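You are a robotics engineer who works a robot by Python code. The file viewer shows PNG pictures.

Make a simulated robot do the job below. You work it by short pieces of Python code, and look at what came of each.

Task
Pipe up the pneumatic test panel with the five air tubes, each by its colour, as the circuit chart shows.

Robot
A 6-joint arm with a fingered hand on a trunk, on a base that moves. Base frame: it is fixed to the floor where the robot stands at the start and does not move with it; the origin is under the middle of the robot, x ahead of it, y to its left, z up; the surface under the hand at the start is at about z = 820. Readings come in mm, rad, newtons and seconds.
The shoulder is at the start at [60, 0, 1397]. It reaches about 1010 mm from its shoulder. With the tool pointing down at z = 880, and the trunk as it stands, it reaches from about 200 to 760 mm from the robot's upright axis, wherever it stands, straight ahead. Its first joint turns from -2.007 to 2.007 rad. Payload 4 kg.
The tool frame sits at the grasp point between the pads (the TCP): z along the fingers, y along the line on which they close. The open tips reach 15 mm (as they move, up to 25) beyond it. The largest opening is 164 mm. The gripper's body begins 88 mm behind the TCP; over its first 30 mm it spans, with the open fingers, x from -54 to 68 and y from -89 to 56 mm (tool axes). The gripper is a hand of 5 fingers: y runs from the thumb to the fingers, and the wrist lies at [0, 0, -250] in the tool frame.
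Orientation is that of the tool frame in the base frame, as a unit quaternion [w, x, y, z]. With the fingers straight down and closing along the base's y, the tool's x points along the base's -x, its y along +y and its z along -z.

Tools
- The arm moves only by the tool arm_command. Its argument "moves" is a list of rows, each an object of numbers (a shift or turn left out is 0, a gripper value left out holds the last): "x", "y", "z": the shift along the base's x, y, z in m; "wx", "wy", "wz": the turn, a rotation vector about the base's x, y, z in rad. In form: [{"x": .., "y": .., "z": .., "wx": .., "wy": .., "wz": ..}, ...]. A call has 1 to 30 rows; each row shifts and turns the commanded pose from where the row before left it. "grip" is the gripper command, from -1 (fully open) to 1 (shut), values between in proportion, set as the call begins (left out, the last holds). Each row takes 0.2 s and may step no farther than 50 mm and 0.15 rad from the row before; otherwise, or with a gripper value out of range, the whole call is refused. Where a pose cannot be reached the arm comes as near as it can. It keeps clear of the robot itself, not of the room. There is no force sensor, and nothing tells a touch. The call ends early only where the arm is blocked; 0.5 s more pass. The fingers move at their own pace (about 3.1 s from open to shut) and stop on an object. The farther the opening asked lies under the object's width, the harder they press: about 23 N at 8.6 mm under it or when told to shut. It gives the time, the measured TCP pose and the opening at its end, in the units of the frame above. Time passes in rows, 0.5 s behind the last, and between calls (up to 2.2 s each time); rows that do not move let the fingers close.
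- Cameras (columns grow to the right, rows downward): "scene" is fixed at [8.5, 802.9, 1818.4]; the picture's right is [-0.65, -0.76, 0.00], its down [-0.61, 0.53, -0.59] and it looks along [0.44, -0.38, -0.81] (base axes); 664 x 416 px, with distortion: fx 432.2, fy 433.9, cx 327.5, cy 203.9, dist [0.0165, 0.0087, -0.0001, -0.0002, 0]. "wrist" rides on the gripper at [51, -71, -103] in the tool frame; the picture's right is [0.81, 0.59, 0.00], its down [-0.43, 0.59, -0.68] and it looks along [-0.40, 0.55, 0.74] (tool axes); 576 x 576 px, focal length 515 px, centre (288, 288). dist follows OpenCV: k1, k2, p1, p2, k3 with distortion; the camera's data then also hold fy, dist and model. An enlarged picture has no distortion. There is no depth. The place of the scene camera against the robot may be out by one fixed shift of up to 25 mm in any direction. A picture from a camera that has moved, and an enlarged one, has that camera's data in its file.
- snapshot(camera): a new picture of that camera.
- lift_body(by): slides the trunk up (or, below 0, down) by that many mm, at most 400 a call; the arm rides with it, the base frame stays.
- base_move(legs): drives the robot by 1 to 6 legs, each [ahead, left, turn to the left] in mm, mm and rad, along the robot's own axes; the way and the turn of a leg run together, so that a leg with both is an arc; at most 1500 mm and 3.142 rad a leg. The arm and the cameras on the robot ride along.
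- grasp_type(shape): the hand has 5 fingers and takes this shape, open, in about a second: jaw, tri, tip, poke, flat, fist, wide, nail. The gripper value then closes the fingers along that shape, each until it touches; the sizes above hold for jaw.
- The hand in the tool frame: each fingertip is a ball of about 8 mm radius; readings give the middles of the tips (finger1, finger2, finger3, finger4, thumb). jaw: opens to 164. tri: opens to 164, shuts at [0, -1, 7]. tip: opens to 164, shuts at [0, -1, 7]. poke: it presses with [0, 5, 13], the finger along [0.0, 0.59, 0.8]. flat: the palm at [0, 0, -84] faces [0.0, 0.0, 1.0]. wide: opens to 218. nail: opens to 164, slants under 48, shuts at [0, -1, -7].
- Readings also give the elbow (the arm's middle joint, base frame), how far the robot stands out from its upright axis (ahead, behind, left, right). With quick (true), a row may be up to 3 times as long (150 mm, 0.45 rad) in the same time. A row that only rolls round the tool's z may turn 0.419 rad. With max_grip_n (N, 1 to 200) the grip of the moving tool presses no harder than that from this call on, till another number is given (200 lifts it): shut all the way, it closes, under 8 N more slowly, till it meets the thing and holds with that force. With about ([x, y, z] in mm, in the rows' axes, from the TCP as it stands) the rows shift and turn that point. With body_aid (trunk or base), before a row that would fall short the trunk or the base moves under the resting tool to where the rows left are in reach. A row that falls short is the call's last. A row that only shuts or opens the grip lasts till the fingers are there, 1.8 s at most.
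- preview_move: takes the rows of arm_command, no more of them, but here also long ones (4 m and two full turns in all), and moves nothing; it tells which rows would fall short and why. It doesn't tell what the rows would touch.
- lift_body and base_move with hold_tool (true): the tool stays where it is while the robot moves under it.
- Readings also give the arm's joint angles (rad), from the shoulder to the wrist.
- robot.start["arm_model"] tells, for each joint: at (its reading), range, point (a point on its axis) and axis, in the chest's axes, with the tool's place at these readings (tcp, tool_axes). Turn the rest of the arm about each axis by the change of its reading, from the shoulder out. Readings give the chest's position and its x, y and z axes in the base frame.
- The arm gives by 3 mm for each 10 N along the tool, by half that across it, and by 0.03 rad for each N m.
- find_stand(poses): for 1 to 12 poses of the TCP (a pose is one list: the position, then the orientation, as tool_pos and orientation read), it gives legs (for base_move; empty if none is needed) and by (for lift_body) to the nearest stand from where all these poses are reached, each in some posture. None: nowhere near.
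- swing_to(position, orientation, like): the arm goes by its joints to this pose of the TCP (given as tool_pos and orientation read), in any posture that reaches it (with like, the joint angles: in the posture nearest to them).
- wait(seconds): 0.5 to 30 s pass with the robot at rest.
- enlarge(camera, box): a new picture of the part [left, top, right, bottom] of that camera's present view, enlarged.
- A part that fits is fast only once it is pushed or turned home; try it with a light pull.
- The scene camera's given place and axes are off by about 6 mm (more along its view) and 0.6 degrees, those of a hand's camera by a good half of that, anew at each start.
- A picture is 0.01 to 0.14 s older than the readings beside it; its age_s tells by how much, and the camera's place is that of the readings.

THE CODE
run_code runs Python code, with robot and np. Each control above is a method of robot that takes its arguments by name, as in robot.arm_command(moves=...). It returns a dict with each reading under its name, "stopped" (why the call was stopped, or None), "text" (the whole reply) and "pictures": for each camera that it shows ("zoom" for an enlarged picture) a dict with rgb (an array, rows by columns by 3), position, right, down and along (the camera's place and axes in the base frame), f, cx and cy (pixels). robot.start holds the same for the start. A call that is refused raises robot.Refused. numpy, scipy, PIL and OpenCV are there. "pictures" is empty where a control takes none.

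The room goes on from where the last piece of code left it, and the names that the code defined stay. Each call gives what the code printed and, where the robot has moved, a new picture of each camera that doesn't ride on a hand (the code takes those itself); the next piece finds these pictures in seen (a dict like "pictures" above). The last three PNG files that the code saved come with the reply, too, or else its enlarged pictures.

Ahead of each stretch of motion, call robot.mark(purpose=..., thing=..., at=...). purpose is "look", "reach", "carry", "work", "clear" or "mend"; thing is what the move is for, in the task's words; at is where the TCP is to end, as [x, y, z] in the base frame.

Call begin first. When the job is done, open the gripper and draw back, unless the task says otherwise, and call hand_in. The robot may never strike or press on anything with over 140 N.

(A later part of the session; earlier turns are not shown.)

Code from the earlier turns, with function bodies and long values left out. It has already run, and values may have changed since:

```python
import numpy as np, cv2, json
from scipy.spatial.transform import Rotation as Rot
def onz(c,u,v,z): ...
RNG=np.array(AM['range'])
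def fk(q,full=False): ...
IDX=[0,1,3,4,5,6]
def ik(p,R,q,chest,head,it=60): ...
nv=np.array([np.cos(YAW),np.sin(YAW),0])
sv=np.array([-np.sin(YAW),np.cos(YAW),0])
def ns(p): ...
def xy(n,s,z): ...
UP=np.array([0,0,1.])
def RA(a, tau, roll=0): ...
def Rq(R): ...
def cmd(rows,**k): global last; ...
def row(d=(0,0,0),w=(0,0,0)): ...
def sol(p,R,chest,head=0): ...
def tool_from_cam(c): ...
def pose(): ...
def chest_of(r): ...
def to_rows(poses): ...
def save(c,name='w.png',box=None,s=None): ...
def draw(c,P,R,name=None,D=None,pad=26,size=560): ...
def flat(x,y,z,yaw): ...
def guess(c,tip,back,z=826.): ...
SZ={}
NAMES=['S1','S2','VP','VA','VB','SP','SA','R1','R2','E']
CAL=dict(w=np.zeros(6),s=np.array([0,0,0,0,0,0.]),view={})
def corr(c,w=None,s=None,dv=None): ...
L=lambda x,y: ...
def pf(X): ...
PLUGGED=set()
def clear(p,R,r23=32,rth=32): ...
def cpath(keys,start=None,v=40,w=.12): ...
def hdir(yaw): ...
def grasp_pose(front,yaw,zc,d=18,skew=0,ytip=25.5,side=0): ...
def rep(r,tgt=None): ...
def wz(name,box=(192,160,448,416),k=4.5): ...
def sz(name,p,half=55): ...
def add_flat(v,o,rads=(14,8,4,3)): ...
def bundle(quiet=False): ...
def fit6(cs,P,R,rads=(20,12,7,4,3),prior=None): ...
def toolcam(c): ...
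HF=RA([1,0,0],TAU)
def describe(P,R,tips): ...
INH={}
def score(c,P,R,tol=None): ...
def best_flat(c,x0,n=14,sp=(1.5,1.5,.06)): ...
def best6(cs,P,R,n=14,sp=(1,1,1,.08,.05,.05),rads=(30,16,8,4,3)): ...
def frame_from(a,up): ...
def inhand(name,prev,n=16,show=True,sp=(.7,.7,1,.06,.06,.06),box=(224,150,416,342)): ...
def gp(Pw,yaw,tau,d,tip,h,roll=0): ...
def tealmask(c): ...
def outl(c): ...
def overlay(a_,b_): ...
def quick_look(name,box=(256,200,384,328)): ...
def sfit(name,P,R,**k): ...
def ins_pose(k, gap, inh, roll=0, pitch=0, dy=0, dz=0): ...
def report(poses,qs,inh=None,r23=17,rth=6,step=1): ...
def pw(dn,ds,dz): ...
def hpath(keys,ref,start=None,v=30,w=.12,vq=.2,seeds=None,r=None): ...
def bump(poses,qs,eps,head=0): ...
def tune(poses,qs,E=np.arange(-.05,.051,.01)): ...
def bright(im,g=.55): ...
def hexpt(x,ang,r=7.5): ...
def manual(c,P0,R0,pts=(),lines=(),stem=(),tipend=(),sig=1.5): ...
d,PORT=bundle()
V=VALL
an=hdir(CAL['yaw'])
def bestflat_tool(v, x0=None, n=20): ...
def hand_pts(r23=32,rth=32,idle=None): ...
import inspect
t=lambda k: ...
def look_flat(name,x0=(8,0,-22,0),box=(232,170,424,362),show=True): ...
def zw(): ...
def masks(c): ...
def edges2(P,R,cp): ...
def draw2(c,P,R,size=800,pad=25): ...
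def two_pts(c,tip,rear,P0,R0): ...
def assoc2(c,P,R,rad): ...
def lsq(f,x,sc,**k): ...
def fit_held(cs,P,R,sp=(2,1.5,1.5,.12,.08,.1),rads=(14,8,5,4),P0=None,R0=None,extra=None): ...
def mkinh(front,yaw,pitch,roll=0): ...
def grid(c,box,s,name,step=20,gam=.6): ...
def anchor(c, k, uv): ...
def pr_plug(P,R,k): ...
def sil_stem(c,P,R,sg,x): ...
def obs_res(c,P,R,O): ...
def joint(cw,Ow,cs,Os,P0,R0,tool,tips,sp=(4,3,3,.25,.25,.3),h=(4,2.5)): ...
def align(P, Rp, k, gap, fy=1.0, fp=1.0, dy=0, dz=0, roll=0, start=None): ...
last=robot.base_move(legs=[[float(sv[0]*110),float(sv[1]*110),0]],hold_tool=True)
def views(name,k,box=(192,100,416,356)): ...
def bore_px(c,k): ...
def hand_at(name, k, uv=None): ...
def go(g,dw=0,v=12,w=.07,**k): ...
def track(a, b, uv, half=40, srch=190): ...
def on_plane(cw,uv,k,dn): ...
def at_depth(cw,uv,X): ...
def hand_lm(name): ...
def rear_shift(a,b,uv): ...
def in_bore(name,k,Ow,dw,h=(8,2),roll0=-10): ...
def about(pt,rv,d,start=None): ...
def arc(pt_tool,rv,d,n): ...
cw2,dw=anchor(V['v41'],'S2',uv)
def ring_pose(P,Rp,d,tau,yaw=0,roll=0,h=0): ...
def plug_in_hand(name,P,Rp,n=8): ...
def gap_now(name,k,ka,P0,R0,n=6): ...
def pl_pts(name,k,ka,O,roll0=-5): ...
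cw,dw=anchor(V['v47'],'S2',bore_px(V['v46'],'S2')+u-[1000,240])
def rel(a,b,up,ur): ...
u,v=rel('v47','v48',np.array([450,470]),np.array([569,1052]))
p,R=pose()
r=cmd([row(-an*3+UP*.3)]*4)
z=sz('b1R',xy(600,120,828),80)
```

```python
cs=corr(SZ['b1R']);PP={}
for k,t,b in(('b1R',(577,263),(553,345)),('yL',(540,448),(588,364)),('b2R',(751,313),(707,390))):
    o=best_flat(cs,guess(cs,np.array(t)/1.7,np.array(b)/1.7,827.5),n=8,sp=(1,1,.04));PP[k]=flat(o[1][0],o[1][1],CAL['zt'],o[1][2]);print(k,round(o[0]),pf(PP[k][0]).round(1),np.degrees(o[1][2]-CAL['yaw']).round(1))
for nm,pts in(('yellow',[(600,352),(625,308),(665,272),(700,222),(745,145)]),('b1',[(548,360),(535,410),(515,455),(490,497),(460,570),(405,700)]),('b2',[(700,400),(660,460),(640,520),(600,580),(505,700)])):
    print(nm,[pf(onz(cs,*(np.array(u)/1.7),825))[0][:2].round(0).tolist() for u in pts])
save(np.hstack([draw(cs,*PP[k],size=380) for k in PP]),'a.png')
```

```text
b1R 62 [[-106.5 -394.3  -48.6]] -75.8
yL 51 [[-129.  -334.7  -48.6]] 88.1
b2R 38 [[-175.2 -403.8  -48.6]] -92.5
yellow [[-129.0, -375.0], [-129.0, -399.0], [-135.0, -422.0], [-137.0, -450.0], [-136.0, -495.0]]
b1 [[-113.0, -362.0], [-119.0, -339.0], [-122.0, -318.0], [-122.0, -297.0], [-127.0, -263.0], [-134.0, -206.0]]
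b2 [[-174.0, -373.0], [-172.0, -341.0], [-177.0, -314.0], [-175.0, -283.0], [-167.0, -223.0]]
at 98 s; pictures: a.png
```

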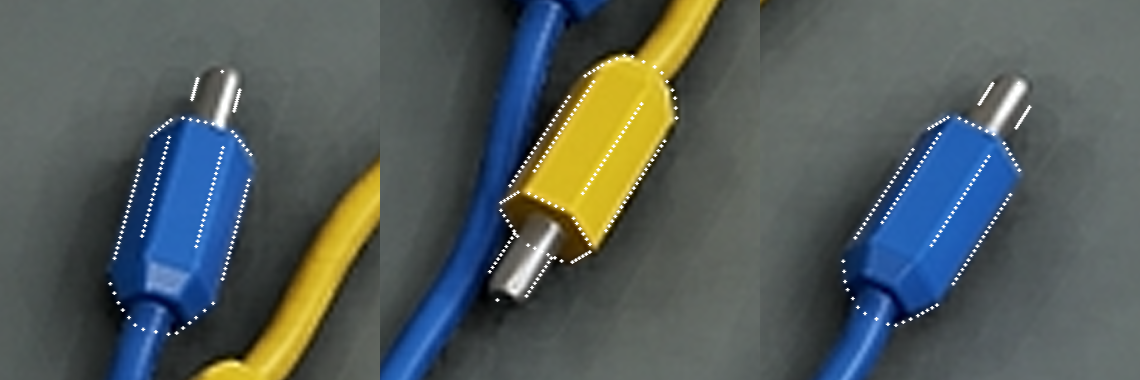

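```python
chest,head=chest_of(last);TAU=np.radians(37)
def tipxyz(g): r_=49-41*g;return np.array([0,.809*r_,7.])
def pick_pose(dn,ds,hd,g=.44,h=2,tau=TAU):
    # pinch point (between the two low tips) at dn,ds; heading hd against the port axis
    a=hdir(CAL['yaw']+np.radians(hd));R=RA(a,tau);X=pw(dn,ds,0);X[2]=827.3+h;return X-R@tipxyz(g),R
def show(nm,P_,r=31,ch=None):
    q=sol(*P_,chest if ch is None else ch,head);print(nm,None if q is None else q[IDX].round(2),clear(*P_,r,r))
for a_ in((-124,-270,-86),(-95,-310,-82),(-80,-350,-80),(-78,-372,-78)): show(a_,pick_pose(*a_))
inhN=mkinh((19.8,0,-11),0,-10);inhR=mkinh((18.7,-4,-9.8),-12,-25);inhL=mkinh((18.7,4,-9.8),13,-25)
for k in NAMES:
    for nm,ih in(('N',inhN),('L',inhL),('R',inhR)): show(k+nm,ins_pose(k,0,ih),12)
    show(k+' ring',ring_pose(PORT[k],frame_from(an,UP),20,55),14)
```

```text
(-124, -270, -86) [-0.84  0.77  1.55  2.5  -1.19  2.33] (np.float64(57.8), 'f4', 'SP')
(-95, -310, -82) [-0.76  0.77  1.55  2.44 -1.13  2.23] (np.float64(28.4), 'f4', 'SA')
(-80, -350, -80) [-0.69  0.76  1.57  2.4  -1.07  2.18] (np.float64(14.5), 'f4', 'R1')
(-78, -372, -78) [-0.66  0.73  1.61  2.36 -1.02  2.15] (np.float64(12.3), 'f4', 'R1')
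S1N [-1.07  0.79  1.39  2.36 -0.59  1.28] (np.float64(-0.3), 'f2', 'S1')
S1L [-1.05  0.99  0.94  2.72 -1.06  1.05] (np.float64(-2.2), 'f3', 'S1')
S1R None (np.float64(-2.3), 'f2', 'S1')
S1 ring [-1.12  0.81  1.55  1.54 -0.6   2.1 ] (np.float64(-5.8), 'f2', 'S1')
S2N [-1.02  0.72  1.51  2.32 -0.52  1.29] (np.float64(12.2), 'th', 'S2')
S2L [-1.01  0.9   1.11  2.71 -0.98  1.04] (np.float64(7.7), 'th', 'S2')
S2R None (np.float64(7.6), 'th', 'S2')
S2 ring [-1.07  0.75  1.66  1.42 -0.57  2.2 ] (np.float64(4.3), 'f4', 'S1')
VPN [-0.92  0.63  1.66  2.26 -0.43  1.3 ] (np.float64(12.2), 'th', 'VP')
VPL [-0.93  0.78  1.31  2.7  -0.87  1.01] (np.float64(7.7), 'th', 'VP')
VPR None (np.float64(7.6), 'th', 'VP')
VP ring [-0.97  0.67  1.81  1.21 -0.53  2.37] (np.float64(6.2), 'th', 'VP')
VAN [-0.86  0.59  1.74  2.22 -0.37  1.3 ] (np.float64(12.2), 'th', 'VA')
VAL [-0.87  0.73  1.41  2.69 -0.81  0.97] (np.float64(7.7), 'th', 'VA')
VAR None (np.float64(7.6), 'th', 'VA')
VA ring [-0.91  0.63  1.89  1.07 -0.51  2.47] (np.float64(6.2), 'th', 'VA')
VBN [-0.8   0.55  1.81  2.19 -0.32  1.28] (np.float64(12.2), 'th', 'VB')
VBL [-0.81  0.68  1.49  2.69 -0.76  0.93] (np.float64(7.7), 'th', 'VB')
VBR None (np.float64(7.6), 'th', 'VB')
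VB ring [-0.84  0.59  1.96  0.92 -0.49  2.57] (np.float64(6.2), 'th', 'VB')
SPN [-0.67  0.5   1.9   2.17 -0.23  1.2 ] (np.float64(12.2), 'th', 'SP')
SPL [-0.71  0.61  1.6   2.69 -0.68  0.85] (np.float64(7.7), 'th', 'SP')
SPR None (np.float64(7.6), 'th', 'SP')
SP ring [-0.71  0.55  2.05  0.65 -0.47  2.74] (np.float64(6.2), 'th', 'SP')
SAN [-0.59  0.47  1.94  2.21 -0.17  1.1 ] (np.float64(12.2), 'th', 'SA')
SAL [-0.64  0.58  1.65  2.7  -0.64  0.78] (np.float64(7.7), 'th', 'SA')
SAR [-0.5   0.54  1.72  0.21  0.51  2.93] (np.float64(7.6), 'th', 'SA')
SA ring [-0.61  0.52  2.09  0.47 -0.46  2.86] (np.float64(6.2), 'th', 'SA')
R1N [-0.47  0.45  1.97  2.47 -0.1   0.75] (np.float64(12.2), 'th', 'R1')
R1L [-0.53  0.55  1.71  2.73 -0.59  0.66] (np.float64(7.7), 'th', 'R1')
R1R [-0.39  0.53  1.74  0.29  0.52  2.76] (np.float64(7.6), 'th', 'R1')
R1 ring None (np.float64(6.2), 'th', 'R1')
R2N [-0.21  0.46  1.96  0.8   0.13  2.22] (np.float64(12.2), 'th', 'R2')
R2L [-0.31  0.53  1.73  2.85 -0.52  0.36] (np.float64(7.7), 'th', 'R2')
R2R [-0.16  0.56  1.69  0.4   0.6   2.47] (np.float64(7.6), 'th', 'R2')
R2 ring [-0.2   0.51  2.12  2.82  0.46  0.19] (np.float64(6.2), 'th', 'R2')
EN [-0.05  0.5   1.89  0.96  0.23  1.94] (np.float64(12.2), 'th', 'E')
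EL None (np.float64(7.7), 'th', 'E')
ER [-0.02  0.61  1.6   0.43  0.67  2.32] (np.float64(7.6), 'th', 'E')
E ring [-0.02  0.55  2.05  2.48  0.47  0.4 ] (np.float64(6.2), 'th', 'E')
at 98 s; pictures: none, as the robot has not moved
```

```python
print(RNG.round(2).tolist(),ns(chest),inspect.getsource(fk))
def wrist_sol(P_,ch,sgn):
    # joints with j6 of the given sign, without limits; j5,j7 in (-1,2pi-1)
    global RNG
    keep=RNG;RNG=keep.copy();RNG[4:]=[-9,9];az=np.arctan2(*(P_[0]-P_[1][:,2]*250-ch)[[1,0]]);out=None
    for j5,j6,j7 in((1.5,.6,1.5),(1.5,-.6,1.5),(3,-.6,1.5),(3,.6,1.5)):
        q,e=ik(*P_,[-az,.7,0,1.6,j5,j6,j7],ch,head,30)
        if e<1e-3: out=q.copy();break
    RNG=keep
    if out is None: return None
    if np.sign(out[5])!=sgn: out[4]+=np.pi;out[5]*=-1;out[6]+=np.pi
    out[[4,6]]=(out[[4,6]]+1.5)%(2*np.pi)-1.5;return out
def fam(k,side):
    F=[ins_pose(k,0,ih) for ih in((inhN,inhL) if side=='L' else (inhN,inhR))];return F+[ring_pose(PORT[k],frame_from(an,UP),20,55)]
ch0=chest-sv*110
for k,side in(('SP','R'),('VB','L'),('VP','R'),('R1','R'),('E','R')):
    for sb in(110,0,-120):
        for dz in(0,120,220):
            Q=[wrist_sol(P_,ch0+sv*sb+UP*dz,-1) for P_ in fam(k,side)]
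            print(k,sb,dz,[None if q is None else q[3:].round(1).tolist() for q in Q])
```

```text
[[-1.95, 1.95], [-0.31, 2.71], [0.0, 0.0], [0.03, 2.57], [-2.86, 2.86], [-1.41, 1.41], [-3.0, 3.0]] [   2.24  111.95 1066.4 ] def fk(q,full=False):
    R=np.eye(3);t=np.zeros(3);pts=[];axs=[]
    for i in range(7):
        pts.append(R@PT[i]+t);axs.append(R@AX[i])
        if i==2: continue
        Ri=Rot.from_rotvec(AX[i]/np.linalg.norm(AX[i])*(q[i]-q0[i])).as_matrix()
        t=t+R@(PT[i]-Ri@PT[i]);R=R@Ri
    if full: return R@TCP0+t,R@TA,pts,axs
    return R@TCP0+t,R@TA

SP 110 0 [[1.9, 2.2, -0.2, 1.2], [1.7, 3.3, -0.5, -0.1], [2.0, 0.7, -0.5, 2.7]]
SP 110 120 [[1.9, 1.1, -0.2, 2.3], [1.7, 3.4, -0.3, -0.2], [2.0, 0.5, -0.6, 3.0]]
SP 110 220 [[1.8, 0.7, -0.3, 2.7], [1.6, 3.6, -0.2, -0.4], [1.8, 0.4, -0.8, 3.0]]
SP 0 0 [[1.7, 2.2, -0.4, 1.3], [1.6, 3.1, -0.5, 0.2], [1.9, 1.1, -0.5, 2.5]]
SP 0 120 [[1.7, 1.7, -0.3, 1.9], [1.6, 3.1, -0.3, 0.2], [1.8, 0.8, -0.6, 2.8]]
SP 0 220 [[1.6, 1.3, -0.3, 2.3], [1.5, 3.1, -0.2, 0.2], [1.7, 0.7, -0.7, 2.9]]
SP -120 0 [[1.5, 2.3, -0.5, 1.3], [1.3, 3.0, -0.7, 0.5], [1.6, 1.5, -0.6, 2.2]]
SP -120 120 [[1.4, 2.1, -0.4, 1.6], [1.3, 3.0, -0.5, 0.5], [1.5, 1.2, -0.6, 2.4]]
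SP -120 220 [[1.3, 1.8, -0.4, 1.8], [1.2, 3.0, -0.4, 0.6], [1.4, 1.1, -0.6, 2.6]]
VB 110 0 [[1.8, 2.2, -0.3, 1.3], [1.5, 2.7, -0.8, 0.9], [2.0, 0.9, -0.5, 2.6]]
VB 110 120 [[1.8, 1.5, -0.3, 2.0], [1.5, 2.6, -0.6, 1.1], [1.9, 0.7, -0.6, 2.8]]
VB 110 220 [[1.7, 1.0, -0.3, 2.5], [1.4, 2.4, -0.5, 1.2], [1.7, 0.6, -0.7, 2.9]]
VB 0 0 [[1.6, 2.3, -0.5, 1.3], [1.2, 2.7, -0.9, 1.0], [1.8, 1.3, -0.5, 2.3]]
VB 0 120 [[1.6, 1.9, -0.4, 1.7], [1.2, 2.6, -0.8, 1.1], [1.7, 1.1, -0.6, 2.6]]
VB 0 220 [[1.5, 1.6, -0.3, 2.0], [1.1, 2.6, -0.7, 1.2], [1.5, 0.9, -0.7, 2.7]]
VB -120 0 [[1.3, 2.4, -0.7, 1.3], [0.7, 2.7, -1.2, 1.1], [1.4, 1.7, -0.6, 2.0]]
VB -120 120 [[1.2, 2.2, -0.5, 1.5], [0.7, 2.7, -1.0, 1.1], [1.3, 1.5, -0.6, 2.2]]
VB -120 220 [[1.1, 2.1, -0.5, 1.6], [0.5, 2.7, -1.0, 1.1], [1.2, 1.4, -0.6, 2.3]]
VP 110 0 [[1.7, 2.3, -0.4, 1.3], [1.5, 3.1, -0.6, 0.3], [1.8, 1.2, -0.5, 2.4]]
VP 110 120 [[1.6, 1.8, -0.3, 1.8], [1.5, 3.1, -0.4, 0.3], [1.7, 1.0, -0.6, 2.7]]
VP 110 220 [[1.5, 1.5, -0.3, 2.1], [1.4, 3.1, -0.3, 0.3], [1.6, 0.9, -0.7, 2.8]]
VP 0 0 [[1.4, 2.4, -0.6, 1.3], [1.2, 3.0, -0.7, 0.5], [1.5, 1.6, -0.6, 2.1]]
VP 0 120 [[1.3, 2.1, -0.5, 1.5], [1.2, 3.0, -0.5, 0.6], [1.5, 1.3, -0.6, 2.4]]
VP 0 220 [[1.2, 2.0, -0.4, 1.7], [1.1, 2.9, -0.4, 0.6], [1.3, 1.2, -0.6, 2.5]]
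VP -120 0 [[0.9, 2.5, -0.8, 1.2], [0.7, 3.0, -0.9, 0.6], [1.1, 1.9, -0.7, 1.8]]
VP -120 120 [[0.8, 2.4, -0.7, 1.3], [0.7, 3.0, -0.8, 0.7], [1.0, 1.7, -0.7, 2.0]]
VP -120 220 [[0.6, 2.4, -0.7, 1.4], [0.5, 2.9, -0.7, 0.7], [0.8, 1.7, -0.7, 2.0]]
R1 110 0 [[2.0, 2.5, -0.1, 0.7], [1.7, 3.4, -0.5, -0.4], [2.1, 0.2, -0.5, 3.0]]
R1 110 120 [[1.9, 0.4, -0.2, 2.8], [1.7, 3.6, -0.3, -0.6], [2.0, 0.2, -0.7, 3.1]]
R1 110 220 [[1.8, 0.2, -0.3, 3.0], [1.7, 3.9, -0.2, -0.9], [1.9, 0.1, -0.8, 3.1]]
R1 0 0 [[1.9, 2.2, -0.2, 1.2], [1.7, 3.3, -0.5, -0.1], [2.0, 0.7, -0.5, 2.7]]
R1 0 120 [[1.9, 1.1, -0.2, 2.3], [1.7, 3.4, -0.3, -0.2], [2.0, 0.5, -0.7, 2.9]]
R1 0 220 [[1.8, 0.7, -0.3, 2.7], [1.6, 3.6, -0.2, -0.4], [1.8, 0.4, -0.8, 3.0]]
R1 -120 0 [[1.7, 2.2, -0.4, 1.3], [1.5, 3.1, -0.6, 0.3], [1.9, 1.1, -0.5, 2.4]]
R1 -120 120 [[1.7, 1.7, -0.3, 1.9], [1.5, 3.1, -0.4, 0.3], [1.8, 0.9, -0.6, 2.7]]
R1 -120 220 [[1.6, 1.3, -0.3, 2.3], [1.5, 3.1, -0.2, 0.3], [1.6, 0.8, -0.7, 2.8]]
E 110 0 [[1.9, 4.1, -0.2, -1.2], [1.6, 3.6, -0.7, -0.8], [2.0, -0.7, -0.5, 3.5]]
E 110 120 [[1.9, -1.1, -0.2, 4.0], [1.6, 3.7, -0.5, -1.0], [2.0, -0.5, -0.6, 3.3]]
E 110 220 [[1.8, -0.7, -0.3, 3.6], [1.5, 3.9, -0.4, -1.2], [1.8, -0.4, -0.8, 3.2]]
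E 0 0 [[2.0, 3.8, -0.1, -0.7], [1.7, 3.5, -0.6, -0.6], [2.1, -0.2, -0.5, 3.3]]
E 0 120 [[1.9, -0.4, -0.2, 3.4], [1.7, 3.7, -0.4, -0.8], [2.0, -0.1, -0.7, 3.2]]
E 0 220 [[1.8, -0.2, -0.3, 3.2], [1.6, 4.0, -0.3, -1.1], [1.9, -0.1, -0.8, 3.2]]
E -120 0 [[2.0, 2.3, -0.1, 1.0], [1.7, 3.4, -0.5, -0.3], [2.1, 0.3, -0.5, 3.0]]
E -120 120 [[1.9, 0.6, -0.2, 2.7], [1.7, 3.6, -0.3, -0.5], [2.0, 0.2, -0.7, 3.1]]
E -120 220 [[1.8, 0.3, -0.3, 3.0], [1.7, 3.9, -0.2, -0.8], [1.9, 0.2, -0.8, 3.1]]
at 98 s; pictures: none, as the robot has not moved
```

```python
p,R=pose();Rz=lambda d:Rot.from_euler('z',d,degrees=True).as_matrix()
p=p-an*3
k1=(p-an*12+UP*4,R);k2=(p-an*30+UP*36,RA(Rz(-6)@an,np.radians(50)));k3=(pw(-88,-28,62),RA(Rz(-32)@an,np.radians(42)))
ps=cpath([k1,k2,k3],start=(p,R),v=26,w=.12);q=last['joint angles']
for P_ in ps: q,e=ik(*P_,q,chest,head);print(q[IDX].round(2),round(e,3),clear(*P_,31,31))
rows=[row(-an*1)]+to_rows(ps);print(robot.preview_move(moves=rows)['text'][:200])
```

```text
[-1.11  0.8   1.57  1.49 -0.58  2.13] 0.0 (np.float64(4.3), 'f1', 'S2')
[-1.12  0.78  1.6   1.48 -0.58  2.15] 0.0 (np.float64(12.3), 'th', 'S1')
[-1.14  0.75  1.59  1.64 -0.61  2.04] 0.0 (np.float64(19.0), 'f3', 'S1')
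[-1.16  0.72  1.54  1.88 -0.68  1.86] 0.0 (np.float64(31.0), 'f3', 'S1')
[-1.18  0.72  1.5   2.01 -0.78  1.82] 0.0 (np.float64(40.4), 'f3', 'S1')
[-1.19  0.73  1.45  2.12 -0.88  1.81] 0.0 (np.float64(48.9), 'f3', 'S1')
[-1.19  0.74  1.4   2.21 -0.97  1.81] 0.0 (np.float64(53.2), 'f4', 'S1')
[-1.19  0.75  1.37  2.26 -1.03  1.82] 0.0 (np.float64(55.5), 'f4', 'S1')
[-1.19  0.76  1.35  2.29 -1.06  1.83] 0.0 (np.float64(56.5), 'f4', 'S1')
every row is in reach
fingertips at the last pose, as now bent (base frame): [[421.0, 652.0, 929.0], [413.0, 656.0, 920.0], [417.0, 673.0, 921.0], [426.0, 673.0, 930.0], [429.0, 662.0, 936.0]]
at 98 s; pictures: scene
```

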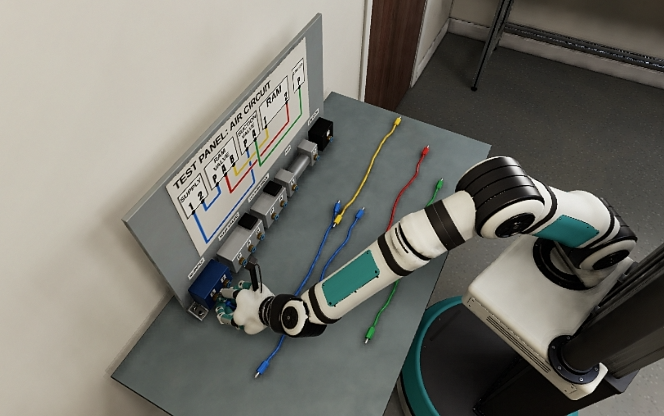

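```python
robot.mark(purpose='clear',thing='blue tube in Supply 1',at=k3[0].tolist())
r=cmd([row(),row()]+to_rows(ps),grip=.44,max_grip_n=4);rep(r,k3)
z=sz('S1done',PORT['S1']-an*20,40);save(z,'a.png',s=1.4)
robot.mark(purpose='reach',thing='blue tube, second end',at=(k3[0]-sv*125).tolist())
def base(ds_,dn_=0,**k):
    global last,chest,head
    h=chest_of(last)[1];v=Rot.from_euler('z',-h).apply(sv*ds_+nv*dn_);last=robot.base_move(legs=[[float(v[0]),float(v[1]),float(-h)]],**k);chest,head=chest_of(last);print('base',ns(chest).round(0),head,last['stopped'])
base(-125);rep(last)
```

```text
t 101.4 stop None tcp [636.59 459.52 931.2 ] cam-tcp [637.15 459.24 931.28] w 45.9 q [-1.192, 0.749, 0.0, 1.372, 2.285, -1.045, 1.836]
 tips [18.0, 25.0, 6.1] [-18.4, 24.6, 7.3] [-0.3, -31.1, 7.4]
 err [ 1.11  0.24 -7.13] rot(mrad) [2.95 5.71 5.77]
base [  -0.  -15. 1066.] -0.008 None
t 103.0 stop None tcp [636.01 325.99 932.1 ] cam-tcp [637.07 325.15 933.7 ] w 45.9 q [-1.192, 0.747, 0.0, 1.377, 2.283, -1.04, 1.836]
 tips [18.0, 25.0, 6.1] [-18.4, 24.6, 7.3] [-0.3, -31.1, 7.4]
at 103 s; pictures: scene, a.png
```

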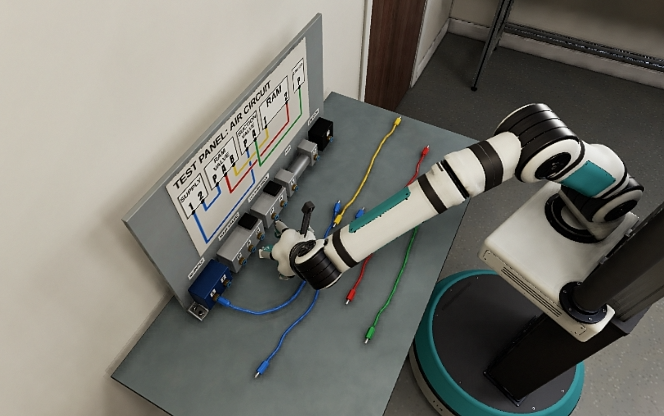

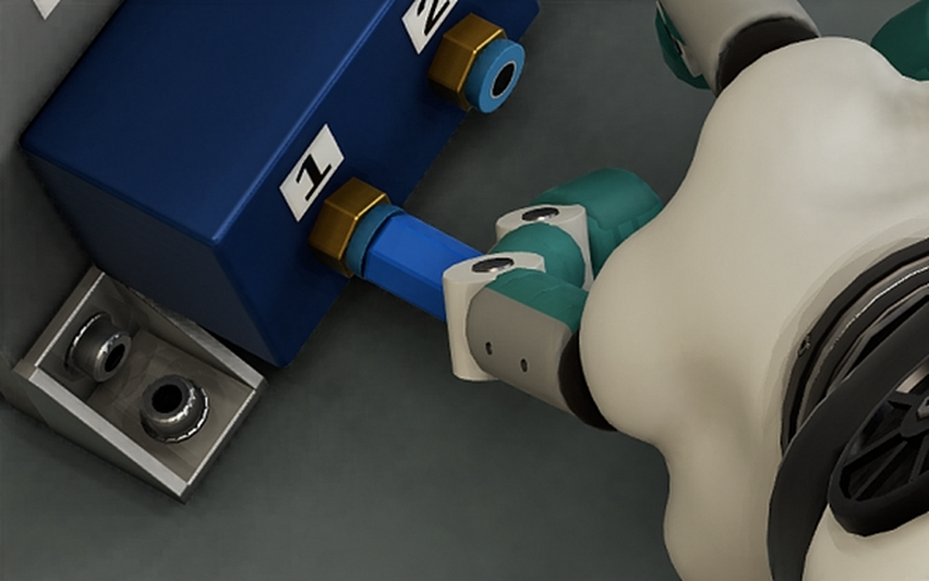

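```python
z=sz('b1R',xy(600,120,828),80);cs=corr(z);save(z,'a.png',s=1.4)
for k in('b1R','yL'):
    o=best_flat(cs,[PP[k][0][0],PP[k][0][1],np.arctan2(PP[k][1][1,0],PP[k][1][0,0])],n=8,sp=(1,1,.04));PP[k]=flat(o[1][0],o[1][1],CAL['zt'],o[1][2]);print(k,round(o[0]),pf(PP[k][0]).round(1),np.degrees(o[1][2]-CAL['yaw']).round(1))
for a_ in((-122,-275,-80),(-95,-310,-80),(-86,-345,-78),(-78,-372,-70)): show(a_,pick_pose(*a_))
```

```text
b1R 62 [[-106.5 -394.3  -48.6]] -75.8
yL 53 [[-128.9 -334.7  -48.6]] 88.0
(-122, -275, -80) [-1.02  0.9   1.3   2.55 -1.32  2.3 ] (np.float64(55.7), 'f4', 'SP')
(-95, -310, -80) [-0.96  0.91  1.29  2.53 -1.29  2.25] (np.float64(28.2), 'f4', 'SA')
(-86, -345, -78) [-0.91  0.87  1.36  2.49 -1.23  2.22] (np.float64(22.0), 'f4', 'R1')
(-78, -372, -70) [-0.87  0.81  1.48  2.41 -1.1   2.14] (np.float64(12.8), 'f4', 'R1')
at 103 s; pictures: a.png
```

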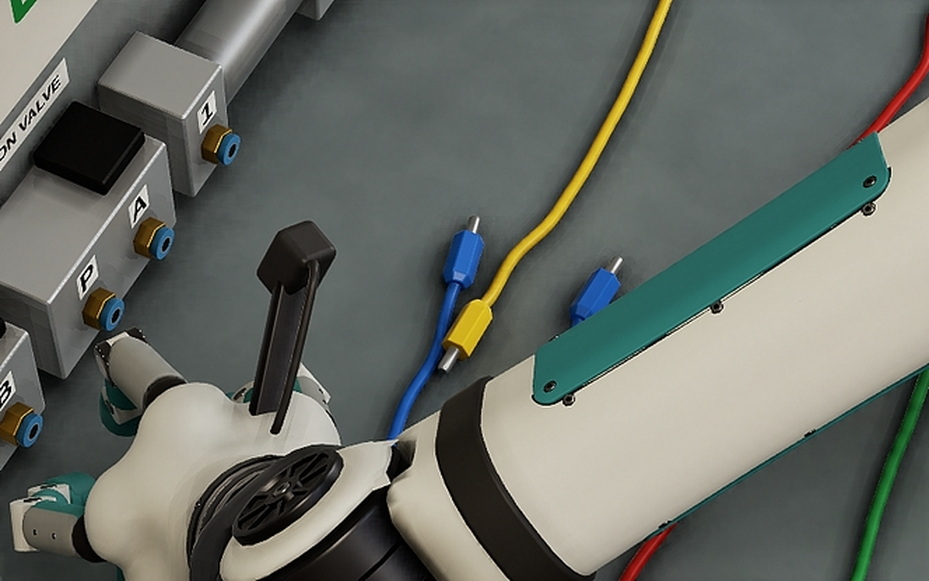

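```python
g=pick_pose(-123,-280,-78,h=12);m=pick_pose(-122,-255,-68,h=40)
ps=cpath([m,g],v=30,w=.13);print(robot.preview_move(moves=to_rows(ps))['text'][:100],len(ps))
robot.mark(purpose='reach',thing='blue tube, second end',at=g[0].tolist())
r=cmd(to_rows(ps));rep(r,g);print(zw())
c=wz('v50',(96,0,480,420),2.5);save(bright(c['rgb'],.8),'a.png',s=1)
cw=corr(c);o=best_flat(cw,[PP['b1R'][0][0],PP['b1R'][0][1],np.arctan2(PP['b1R'][1][1,0],PP['b1R'][1][0,0])],n=10,sp=(2,2,.04));print(o[0],pf(np.r_[o[1][:2],828]),np.degrees(o[1][2]-CAL['yaw']))
```

```text
every row is in reach
fingertips at the last pose, as now bent (base frame): [[467.0, 379.0, 858.0], 10
t 105.2 stop None tcp [600.66 193.08 857.6 ] cam-tcp [601.84 192.48 858.53] w 45.9 q [-1.025, 0.857, 0.0, 1.351, 2.541, -1.297, 2.278]
 tips [18.0, 25.0, 6.1] [-18.4, 24.6, 7.3] [-0.3, -31.1, 7.4]
 err [ 0.7   0.53 -1.43] rot(mrad) [1.17 4.4  1.98]
[859.2 838.7 837.9 858.7 871.3]
17.35904566695112 [[-106.51 -394.12  -48.41]] -76.5996758021918
at 105 s; pictures: scene, a.png
```

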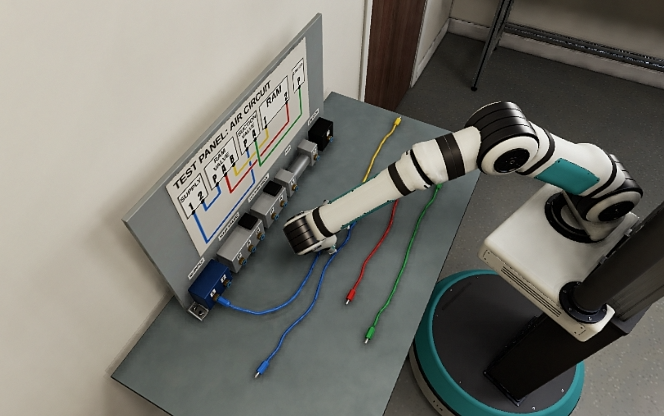

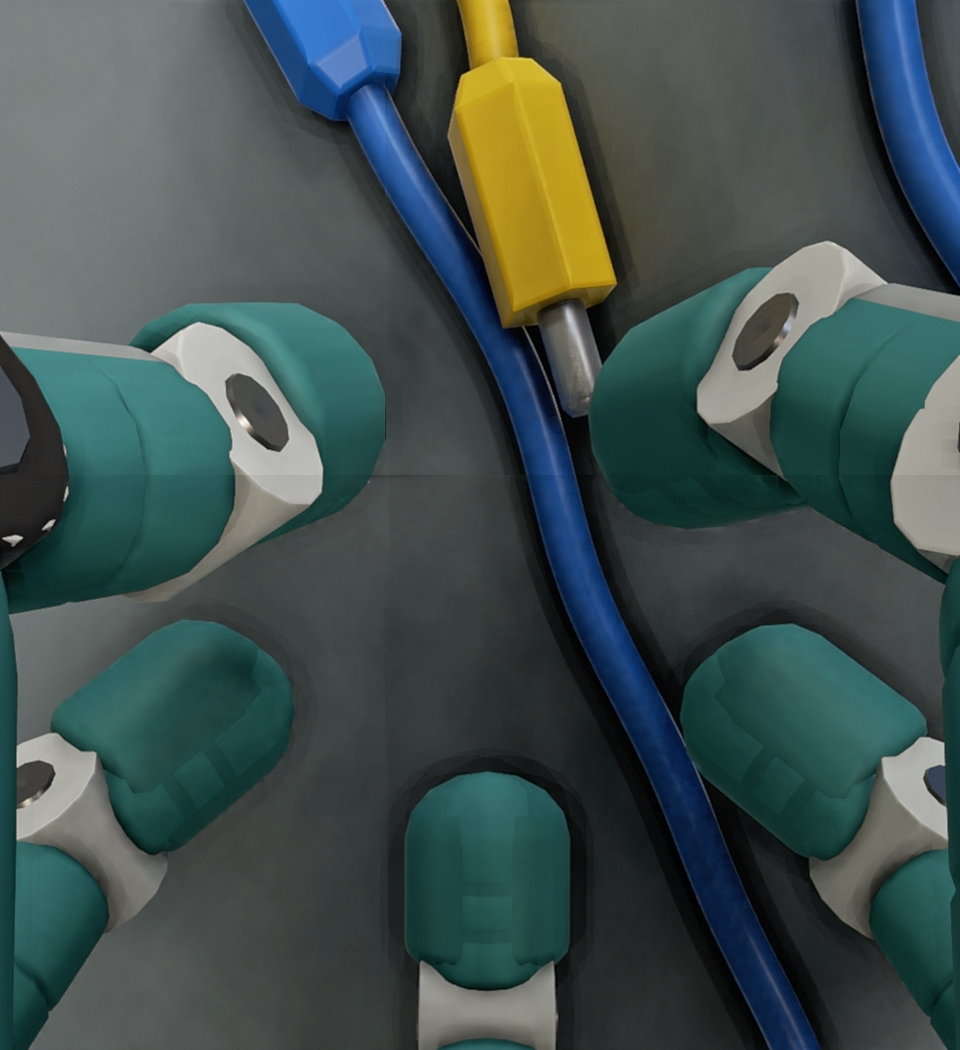

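```python
o=best6([cw],*PP['yL'],n=8,sp=(1.5,1.5,1,.03,.03,.03));print(round(o[0]),pf(o[1]).round(1),o[1][2],pf(o[1]-o[2][:,0]*14))
dzc=np.clip((o[1]-o[2][:,0]*12)[2]-827.3,-1.5,1.5);print(dzc)
ks=[pick_pose(-121,-284,-78,h=3+dzc),pick_pose(-104,-297,-79,h=2.8+dzc),pick_pose(-90,-316,-80,h=2.8+dzc),pick_pose(-85,-342,-78,h=2.8+dzc)]
ps=cpath(ks,v=11,w=.1);print(len(ps))
robot.mark(purpose='reach',thing='blue tube, second end',at=ks[-1][0].tolist())
r=cmd(to_rows(ps));rep(r,ks[-1]);print(zw())
c=wz('v51',(96,40,480,460),2.5);save(bright(c['rgb'],.8),'a.png',s=1)
```

```text
74 [[-129.  -335.5  -48.7]] 827.7601663481462 [[-129.06 -349.48  -48.58]]
0.5246982394651241
11
t 107.6 stop None tcp [637.38 131.1  849.3 ] cam-tcp [637.63 128.67 850.72] w 45.8 q [-0.911, 0.86, 0.0, 1.365, 2.494, -1.232, 2.22]
 tips [18.0, 25.0, 6.1] [-18.4, 24.6, 7.3] [-0.3, -31.1, 7.4]
 err [-0.76 -0.84 -0.56] rot(mrad) [-1.27  2.41 -5.79]
[851.4 830.8 830.  851.  863.6]
at 108 s; pictures: scene, a.png
```

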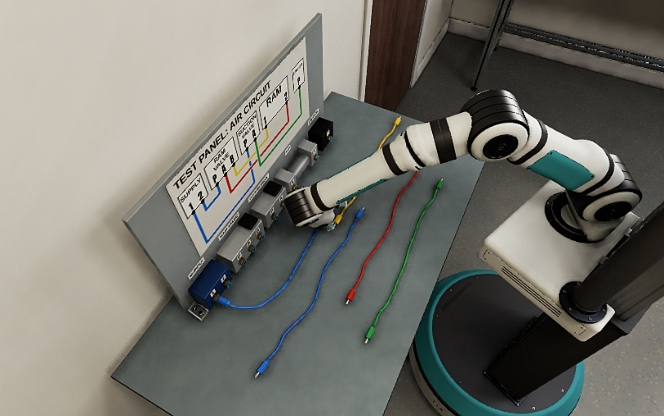

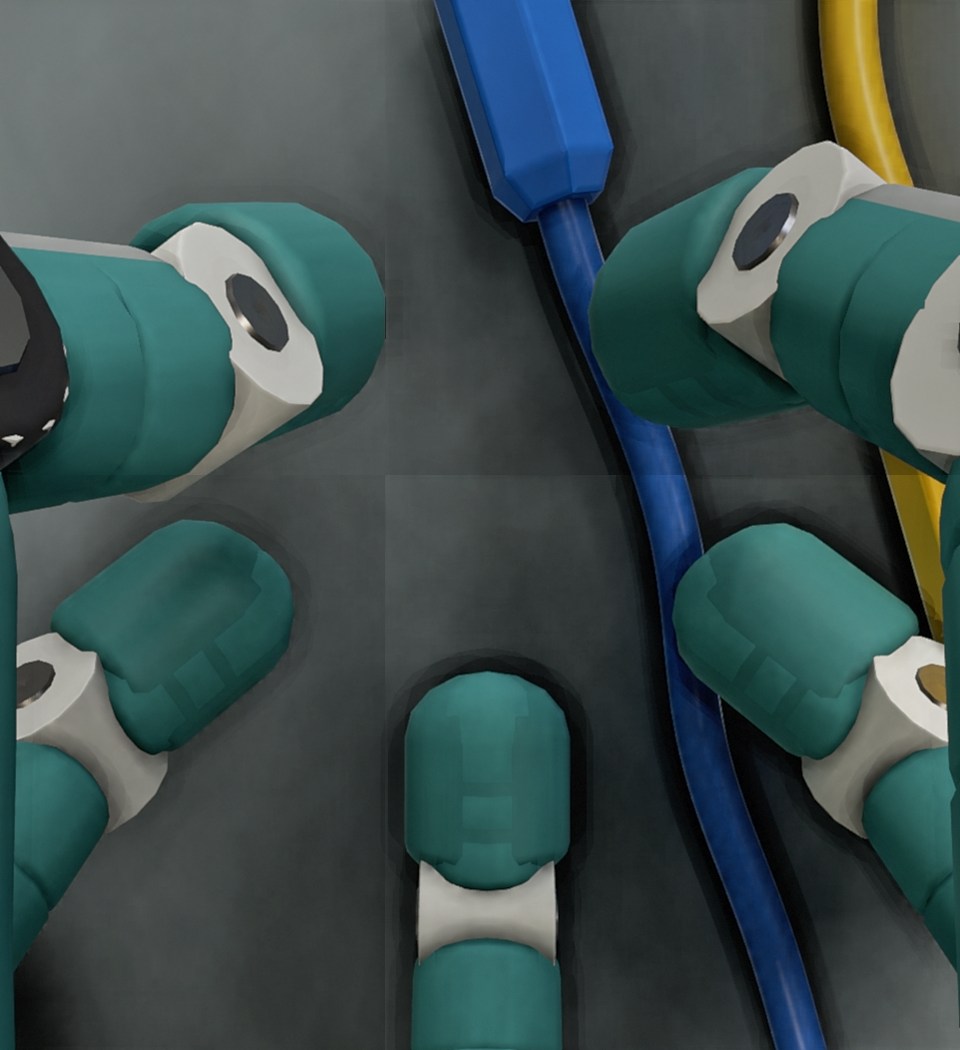

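```python
c=wz('v51',(210,0,402,192),5);cw=corr(c);save(bright(c['rgb'],.8),'a.png',s=.8)
x0=guess(cw,((275-210)*5,(0)*5),((322-210)*5,(122)*5),828)
b=onz(cw,(322-210)*5,123*5,828);f_=onz(cw,(296-210)*5,42*5,828);a=(f_-b)/np.linalg.norm(f_-b)
o=best6([cw],b+a*28,frame_from(a,UP),n=14,sp=(1.5,1.5,.7,.02,.02,.05));print(round(o[0]),pf(o[1]).round(1),np.degrees(np.arctan2(o[2][1,0],o[2][0,0])-CAL['yaw']),Rot.from_matrix(o[2]).as_euler('ZYX',degrees=True));PP['b1R']=o[1:3];save(draw(cw,o[1],o[2],size=700),'b.png')
cw2=corr(wz('tmp',(400,0,576,330),3));print([pf(onz(cw2,(u/2.5+96-400)*3,(v/2.5+40)*3,825))[0].round(0) for u,v in((848,10),(860,120),(900,190))])
```

```text
75 [[ -94.8 -424.9  -48.8]] -89.63615093343402 [-68.41   0.42   1.28]
Traceback (most recent call last):
  File "code117", line 5, in <module>
    cw2=corr(wz('tmp',(400,0,576,330),3));print([pf(onz(cw2,(u/2.5+96-400)*3,(v/2.5+40)*3,825))[0].round(0) for u,v in((848,10),(860,120),(900,190))])
             ~~^^^^^^^^^^^^^^^^^^^^^^^^^
  File "code21", line 7, in wz
    V[name]=mosaic('wrist',list(box),k);V[name]['tips']=np.array(last['fingertips']);V[name]['read']=(np.array(last['tool_pos']),qR(last['orientation']));return V[name]
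            ~~~~~~^^^^^^^^^^^^^^^^^^^^^
  File "code14", line 11, in mosaic
    z=robot.enlarge(camera=cam,box=[int(round(x)),int(round(y)),int(round(x))+int(round(tw)),int(round(y))+int(round(th))])['pictures']['zoom']
      ~~~~~~~~~~~~~^^^^^^^^^^^^^^^^^^^^^^^^^^^^^^^^^^^^^^^^^^^^^^^^^^^^^^^^^^^^^^^^^^^^^^^^^^^^^^^^^^^^^^^^^^^^^^^^^^^^^^^^
Refused: 592 is not a number from 0 to 576
at 108 s; pictures: a.png, b.png
```

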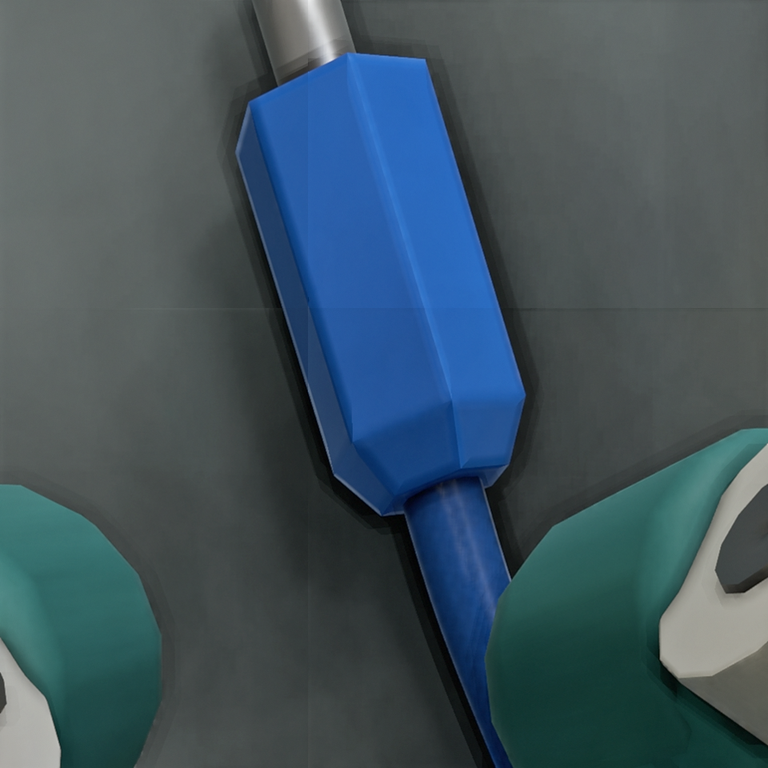

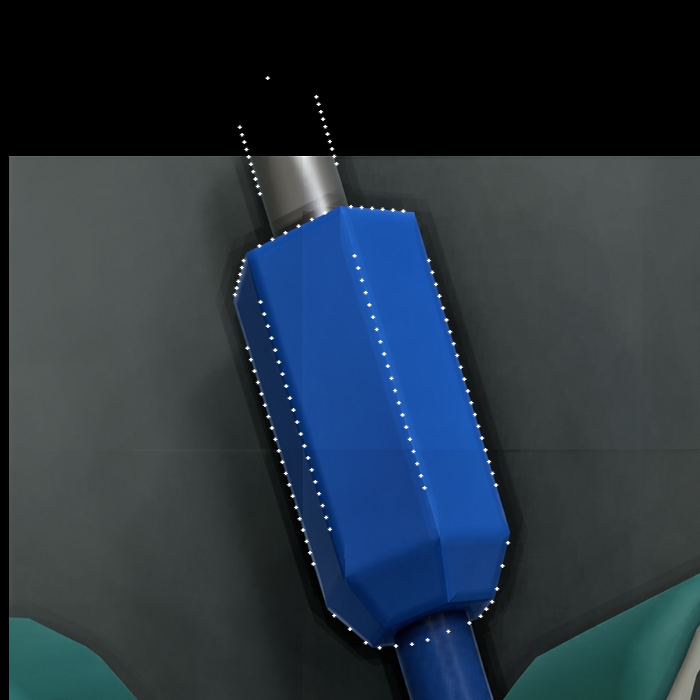

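```python
ks=[pick_pose(-90,-375,-84,h=4),pick_pose(-93,-403.5,-87,h=2.6)]
ps=cpath(ks,v=16,w=.1);robot.mark(purpose='reach',thing='blue tube, second end',at=ks[-1][0].tolist())
r=cmd(to_rows(ps));rep(r,ks[-1]);print(zw())
look_flat('v52',(8,0,-22,-.04))
```

```text
t 109.4 stop None tcp [626.71  70.29 849.9 ] cam-tcp [627.8   68.46 850.88] w 46.2 q [-0.824, 0.817, 0.0, 1.447, 2.503, -1.227, 2.286]
 tips [18.0, 25.0, 6.1] [-18.4, 24.6, 7.3] [-0.3, -31.1, 7.4]
 err [0.6  0.65 0.31] rot(mrad) [-3.95 -2.16  9.15]
[851.4 830.9 830.2 851.3 863.8]
fit [9.63 0.4 ]
front(level frame) [  8.36  19.74 -52.19] tip [ 21.25  23.08 -49.98] yaw,pitch(down+),roll [14.53 -9.43 -2.55]
   finger 1 in plug frame [-24.47 -32.77  32.8 ]
   finger 2 in plug frame [-14.45   2.24  32.15]
   finger 4 in plug frame [ 24.08 -26.35  65.74]
at 109 s; pictures: scene, a.png
```

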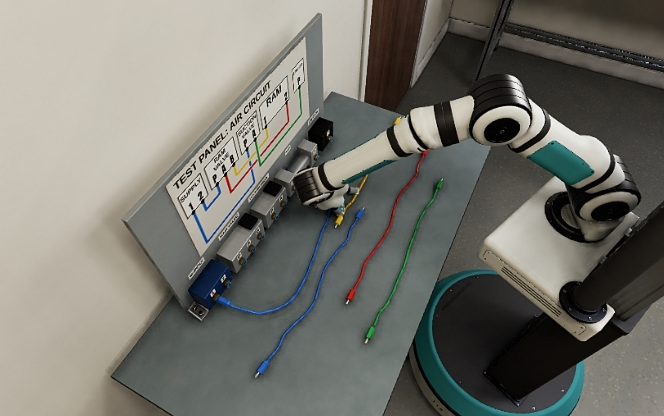

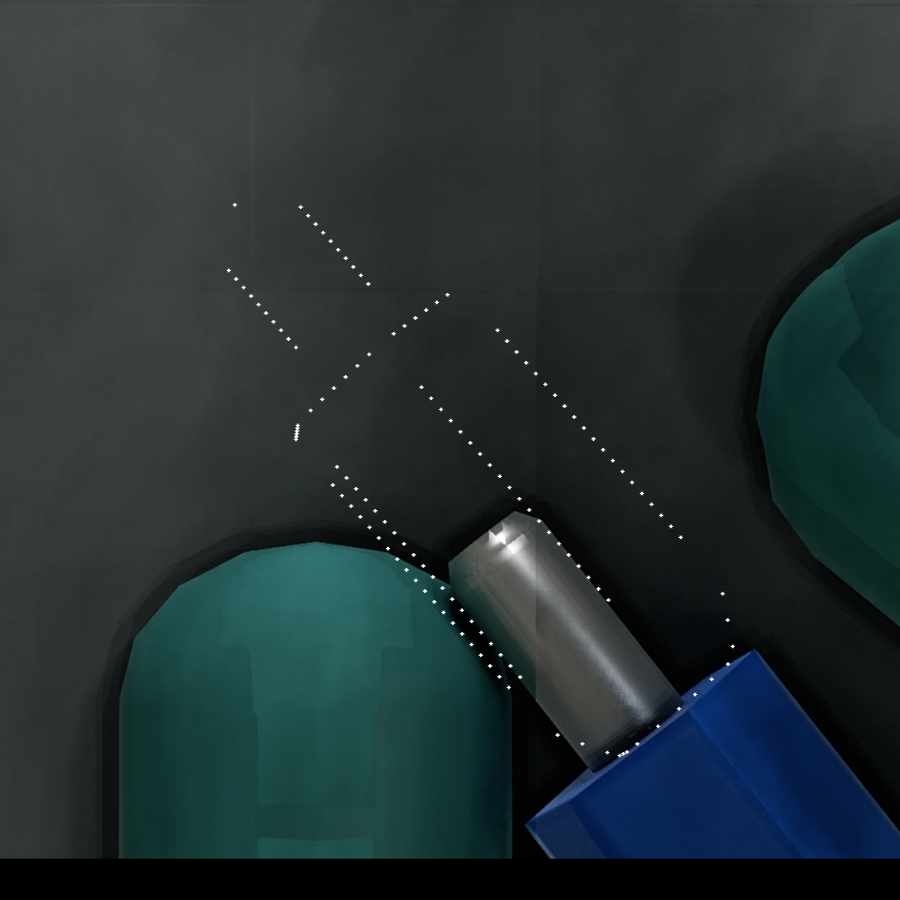

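```python
c=wz('v52',(224,200,480,456),4);cw=corr(c);p,R=tool_from_cam(c)
P0,R0=p+R@HF.T@np.array([-17,3,-18.]),R@HF.T@Rot.from_euler('ZY',[8,-10],degrees=True).as_matrix()
save(bright(c['rgb'],.7),'a.png',s=.9)
```

```text
at 109 s; pictures: a.png
```

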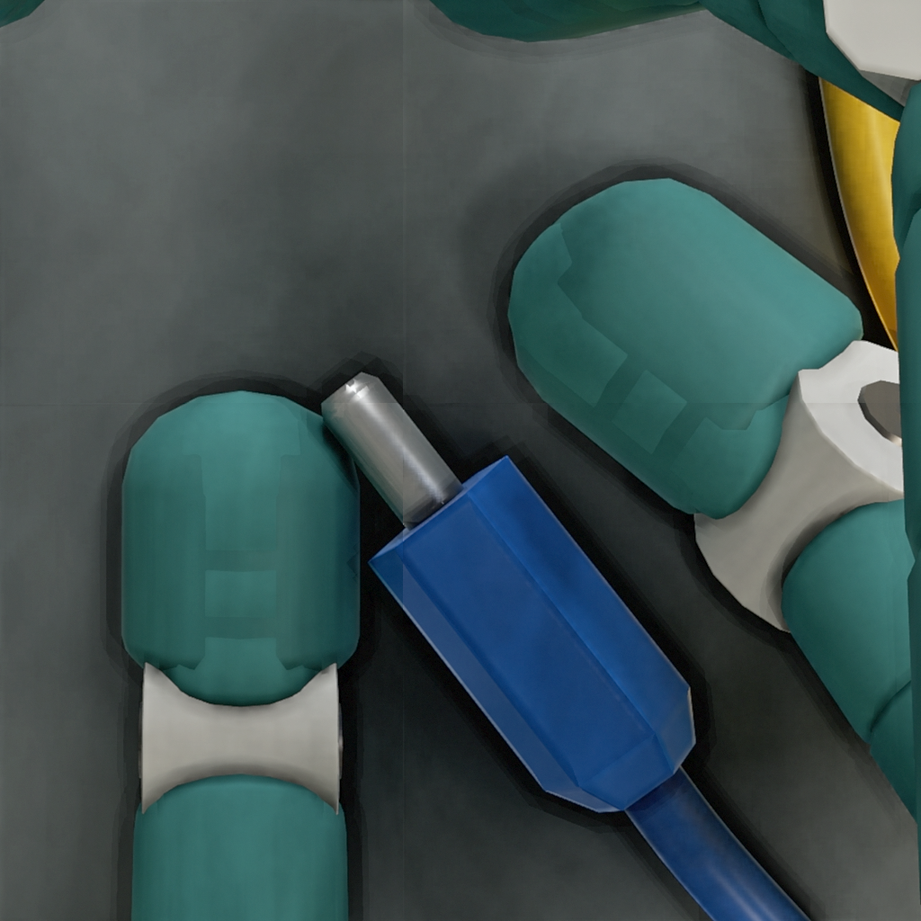

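```python
x0=guess(cw,np.array([345,385])/.9,np.array([650,775])/.9,828)
o=best6([cw],*flat(x0[0],x0[1],827.8,x0[2]),n=14,sp=(1.5,1.5,.7,.02,.02,.05));print(round(o[0]),pf(o[1]).round(1),np.degrees(np.arctan2(o[2][1,0],o[2][0,0])-CAL['yaw']),Rot.from_matrix(o[2]).as_euler('ZYX',degrees=True));PP['b1R']=o[1:3];save(draw(cw,o[1],o[2],size=600),'b.png')
print('pinch',pf(o[1]-o[2][:,0]*21))
z=sz('tmp',xy(600,140,828),60);cs=corr(z);save(z,'a.png',s=1.4)
k='yL';o=best_flat(cs,[PP[k][0][0],PP[k][0][1],np.arctan2(PP[k][1][1,0],PP[k][1][0,0])],n=8,sp=(1,1,.04));print(k,round(o[0]),pf(np.r_[o[1][:2],828]).round(1),np.degrees(o[1][2]-CAL['yaw']).round(1))
```

```text
78 [[ -88.5 -394.2  -48. ]] -75.10483374069388 [-53.88   1.02  12.6 ]
pinch [[ -93.91 -373.88  -47.63]]
yL 67 [[-133.7 -334.4  -48.4]] 91.5
at 109 s; pictures: b.png, a.png
```

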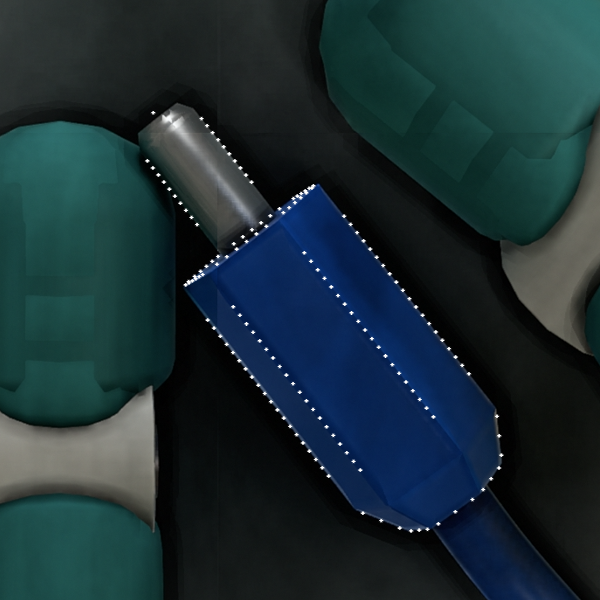

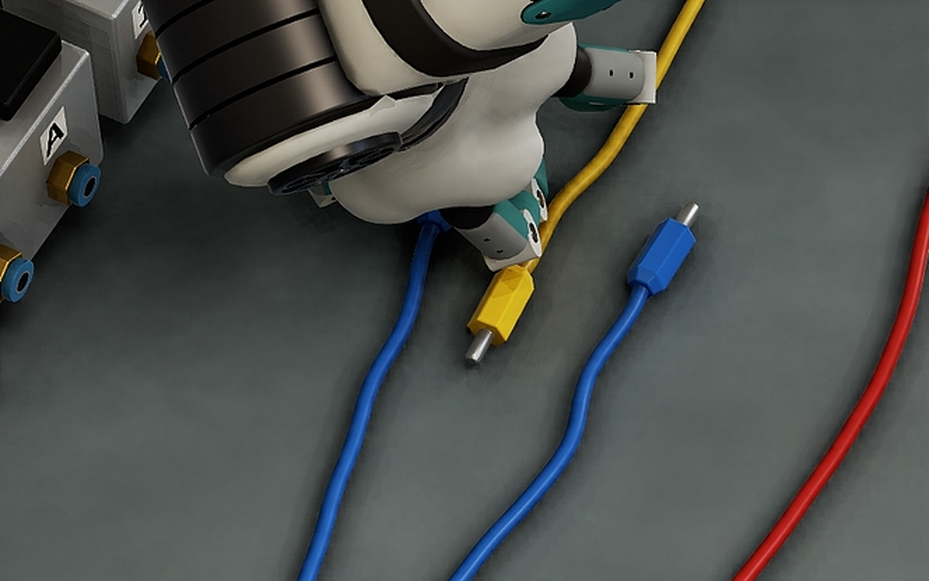

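```python
ks=[pick_pose(-90,-392,-82,h=3.5),pick_pose(-93.6,-374,-78,h=2.3)]
ps=cpath(ks,v=12,w=.08);robot.mark(purpose='reach',thing='blue tube, second end',at=ks[-1][0].tolist())
r=cmd(to_rows(ps));rep(r,ks[-1]);print(zw())
def look_plug(name,P,Rp,box=(232,170,424,362),sp=(1.5,1.5,.8,.06,.02,.04)):
    c=wz(name,box,6);cw=corr(c);o=best6([cw],P,Rp,n=14,sp=sp);p,R=tool_from_cam(c);INH[name]=(R.T@(o[1]-p),R.T@o[2]);print('score',round(o[0]),'pf',pf(o[1])[0].round(1),Rot.from_matrix(o[2]).as_euler('ZYX',degrees=True).round(1))
    F=frame_from(o[2][:,0]*[1,1,0],UP);m=o[1]-o[2][:,0]*21;T=c['tips']@R.T+p
    print(' tips rel. to pinch place (fwd,left,up)',[(F.T@(T[i]-m)).round(1).tolist() for i in(1,2)],'hand yaw off',np.degrees(np.arctan2(*(F.T@R@[0,-1,0])[[1,0]])).round(1))
    save(draw(cw,o[1],o[2],size=800,pad=28),'a.png');return o[1],o[2],F.T@((T[1]+T[2])/2-m),F
PK=look_plug('v53',*PP['b1R'])
```

```text
t 110.8 stop None tcp [629.09  98.97 849.2 ] cam-tcp [629.41  98.78 850.32] w 46.2 q [-0.874, 0.805, 0.0, 1.473, 2.466, -1.171, 2.232]
 tips [18.0, 25.0, 6.1] [-18.3, 25.6, 6.4] [-0.3, -31.1, 7.4]
 err [0.   1.17 0.06] rot(mrad) [ 0.79 -1.24 -5.9 ]
[850.9 830.4 829.8 850.6 863.1]
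score 89 pf [ -88.5 -393.   -47.4] [-54.3  -0.   13. ]
 tips rel. to pinch place (fwd,left,up) [[-1.2, -17.7, 1.4], [0.3, 18.5, 0.8]] hand yaw off -2.8
at 111 s; pictures: scene, a.png
```

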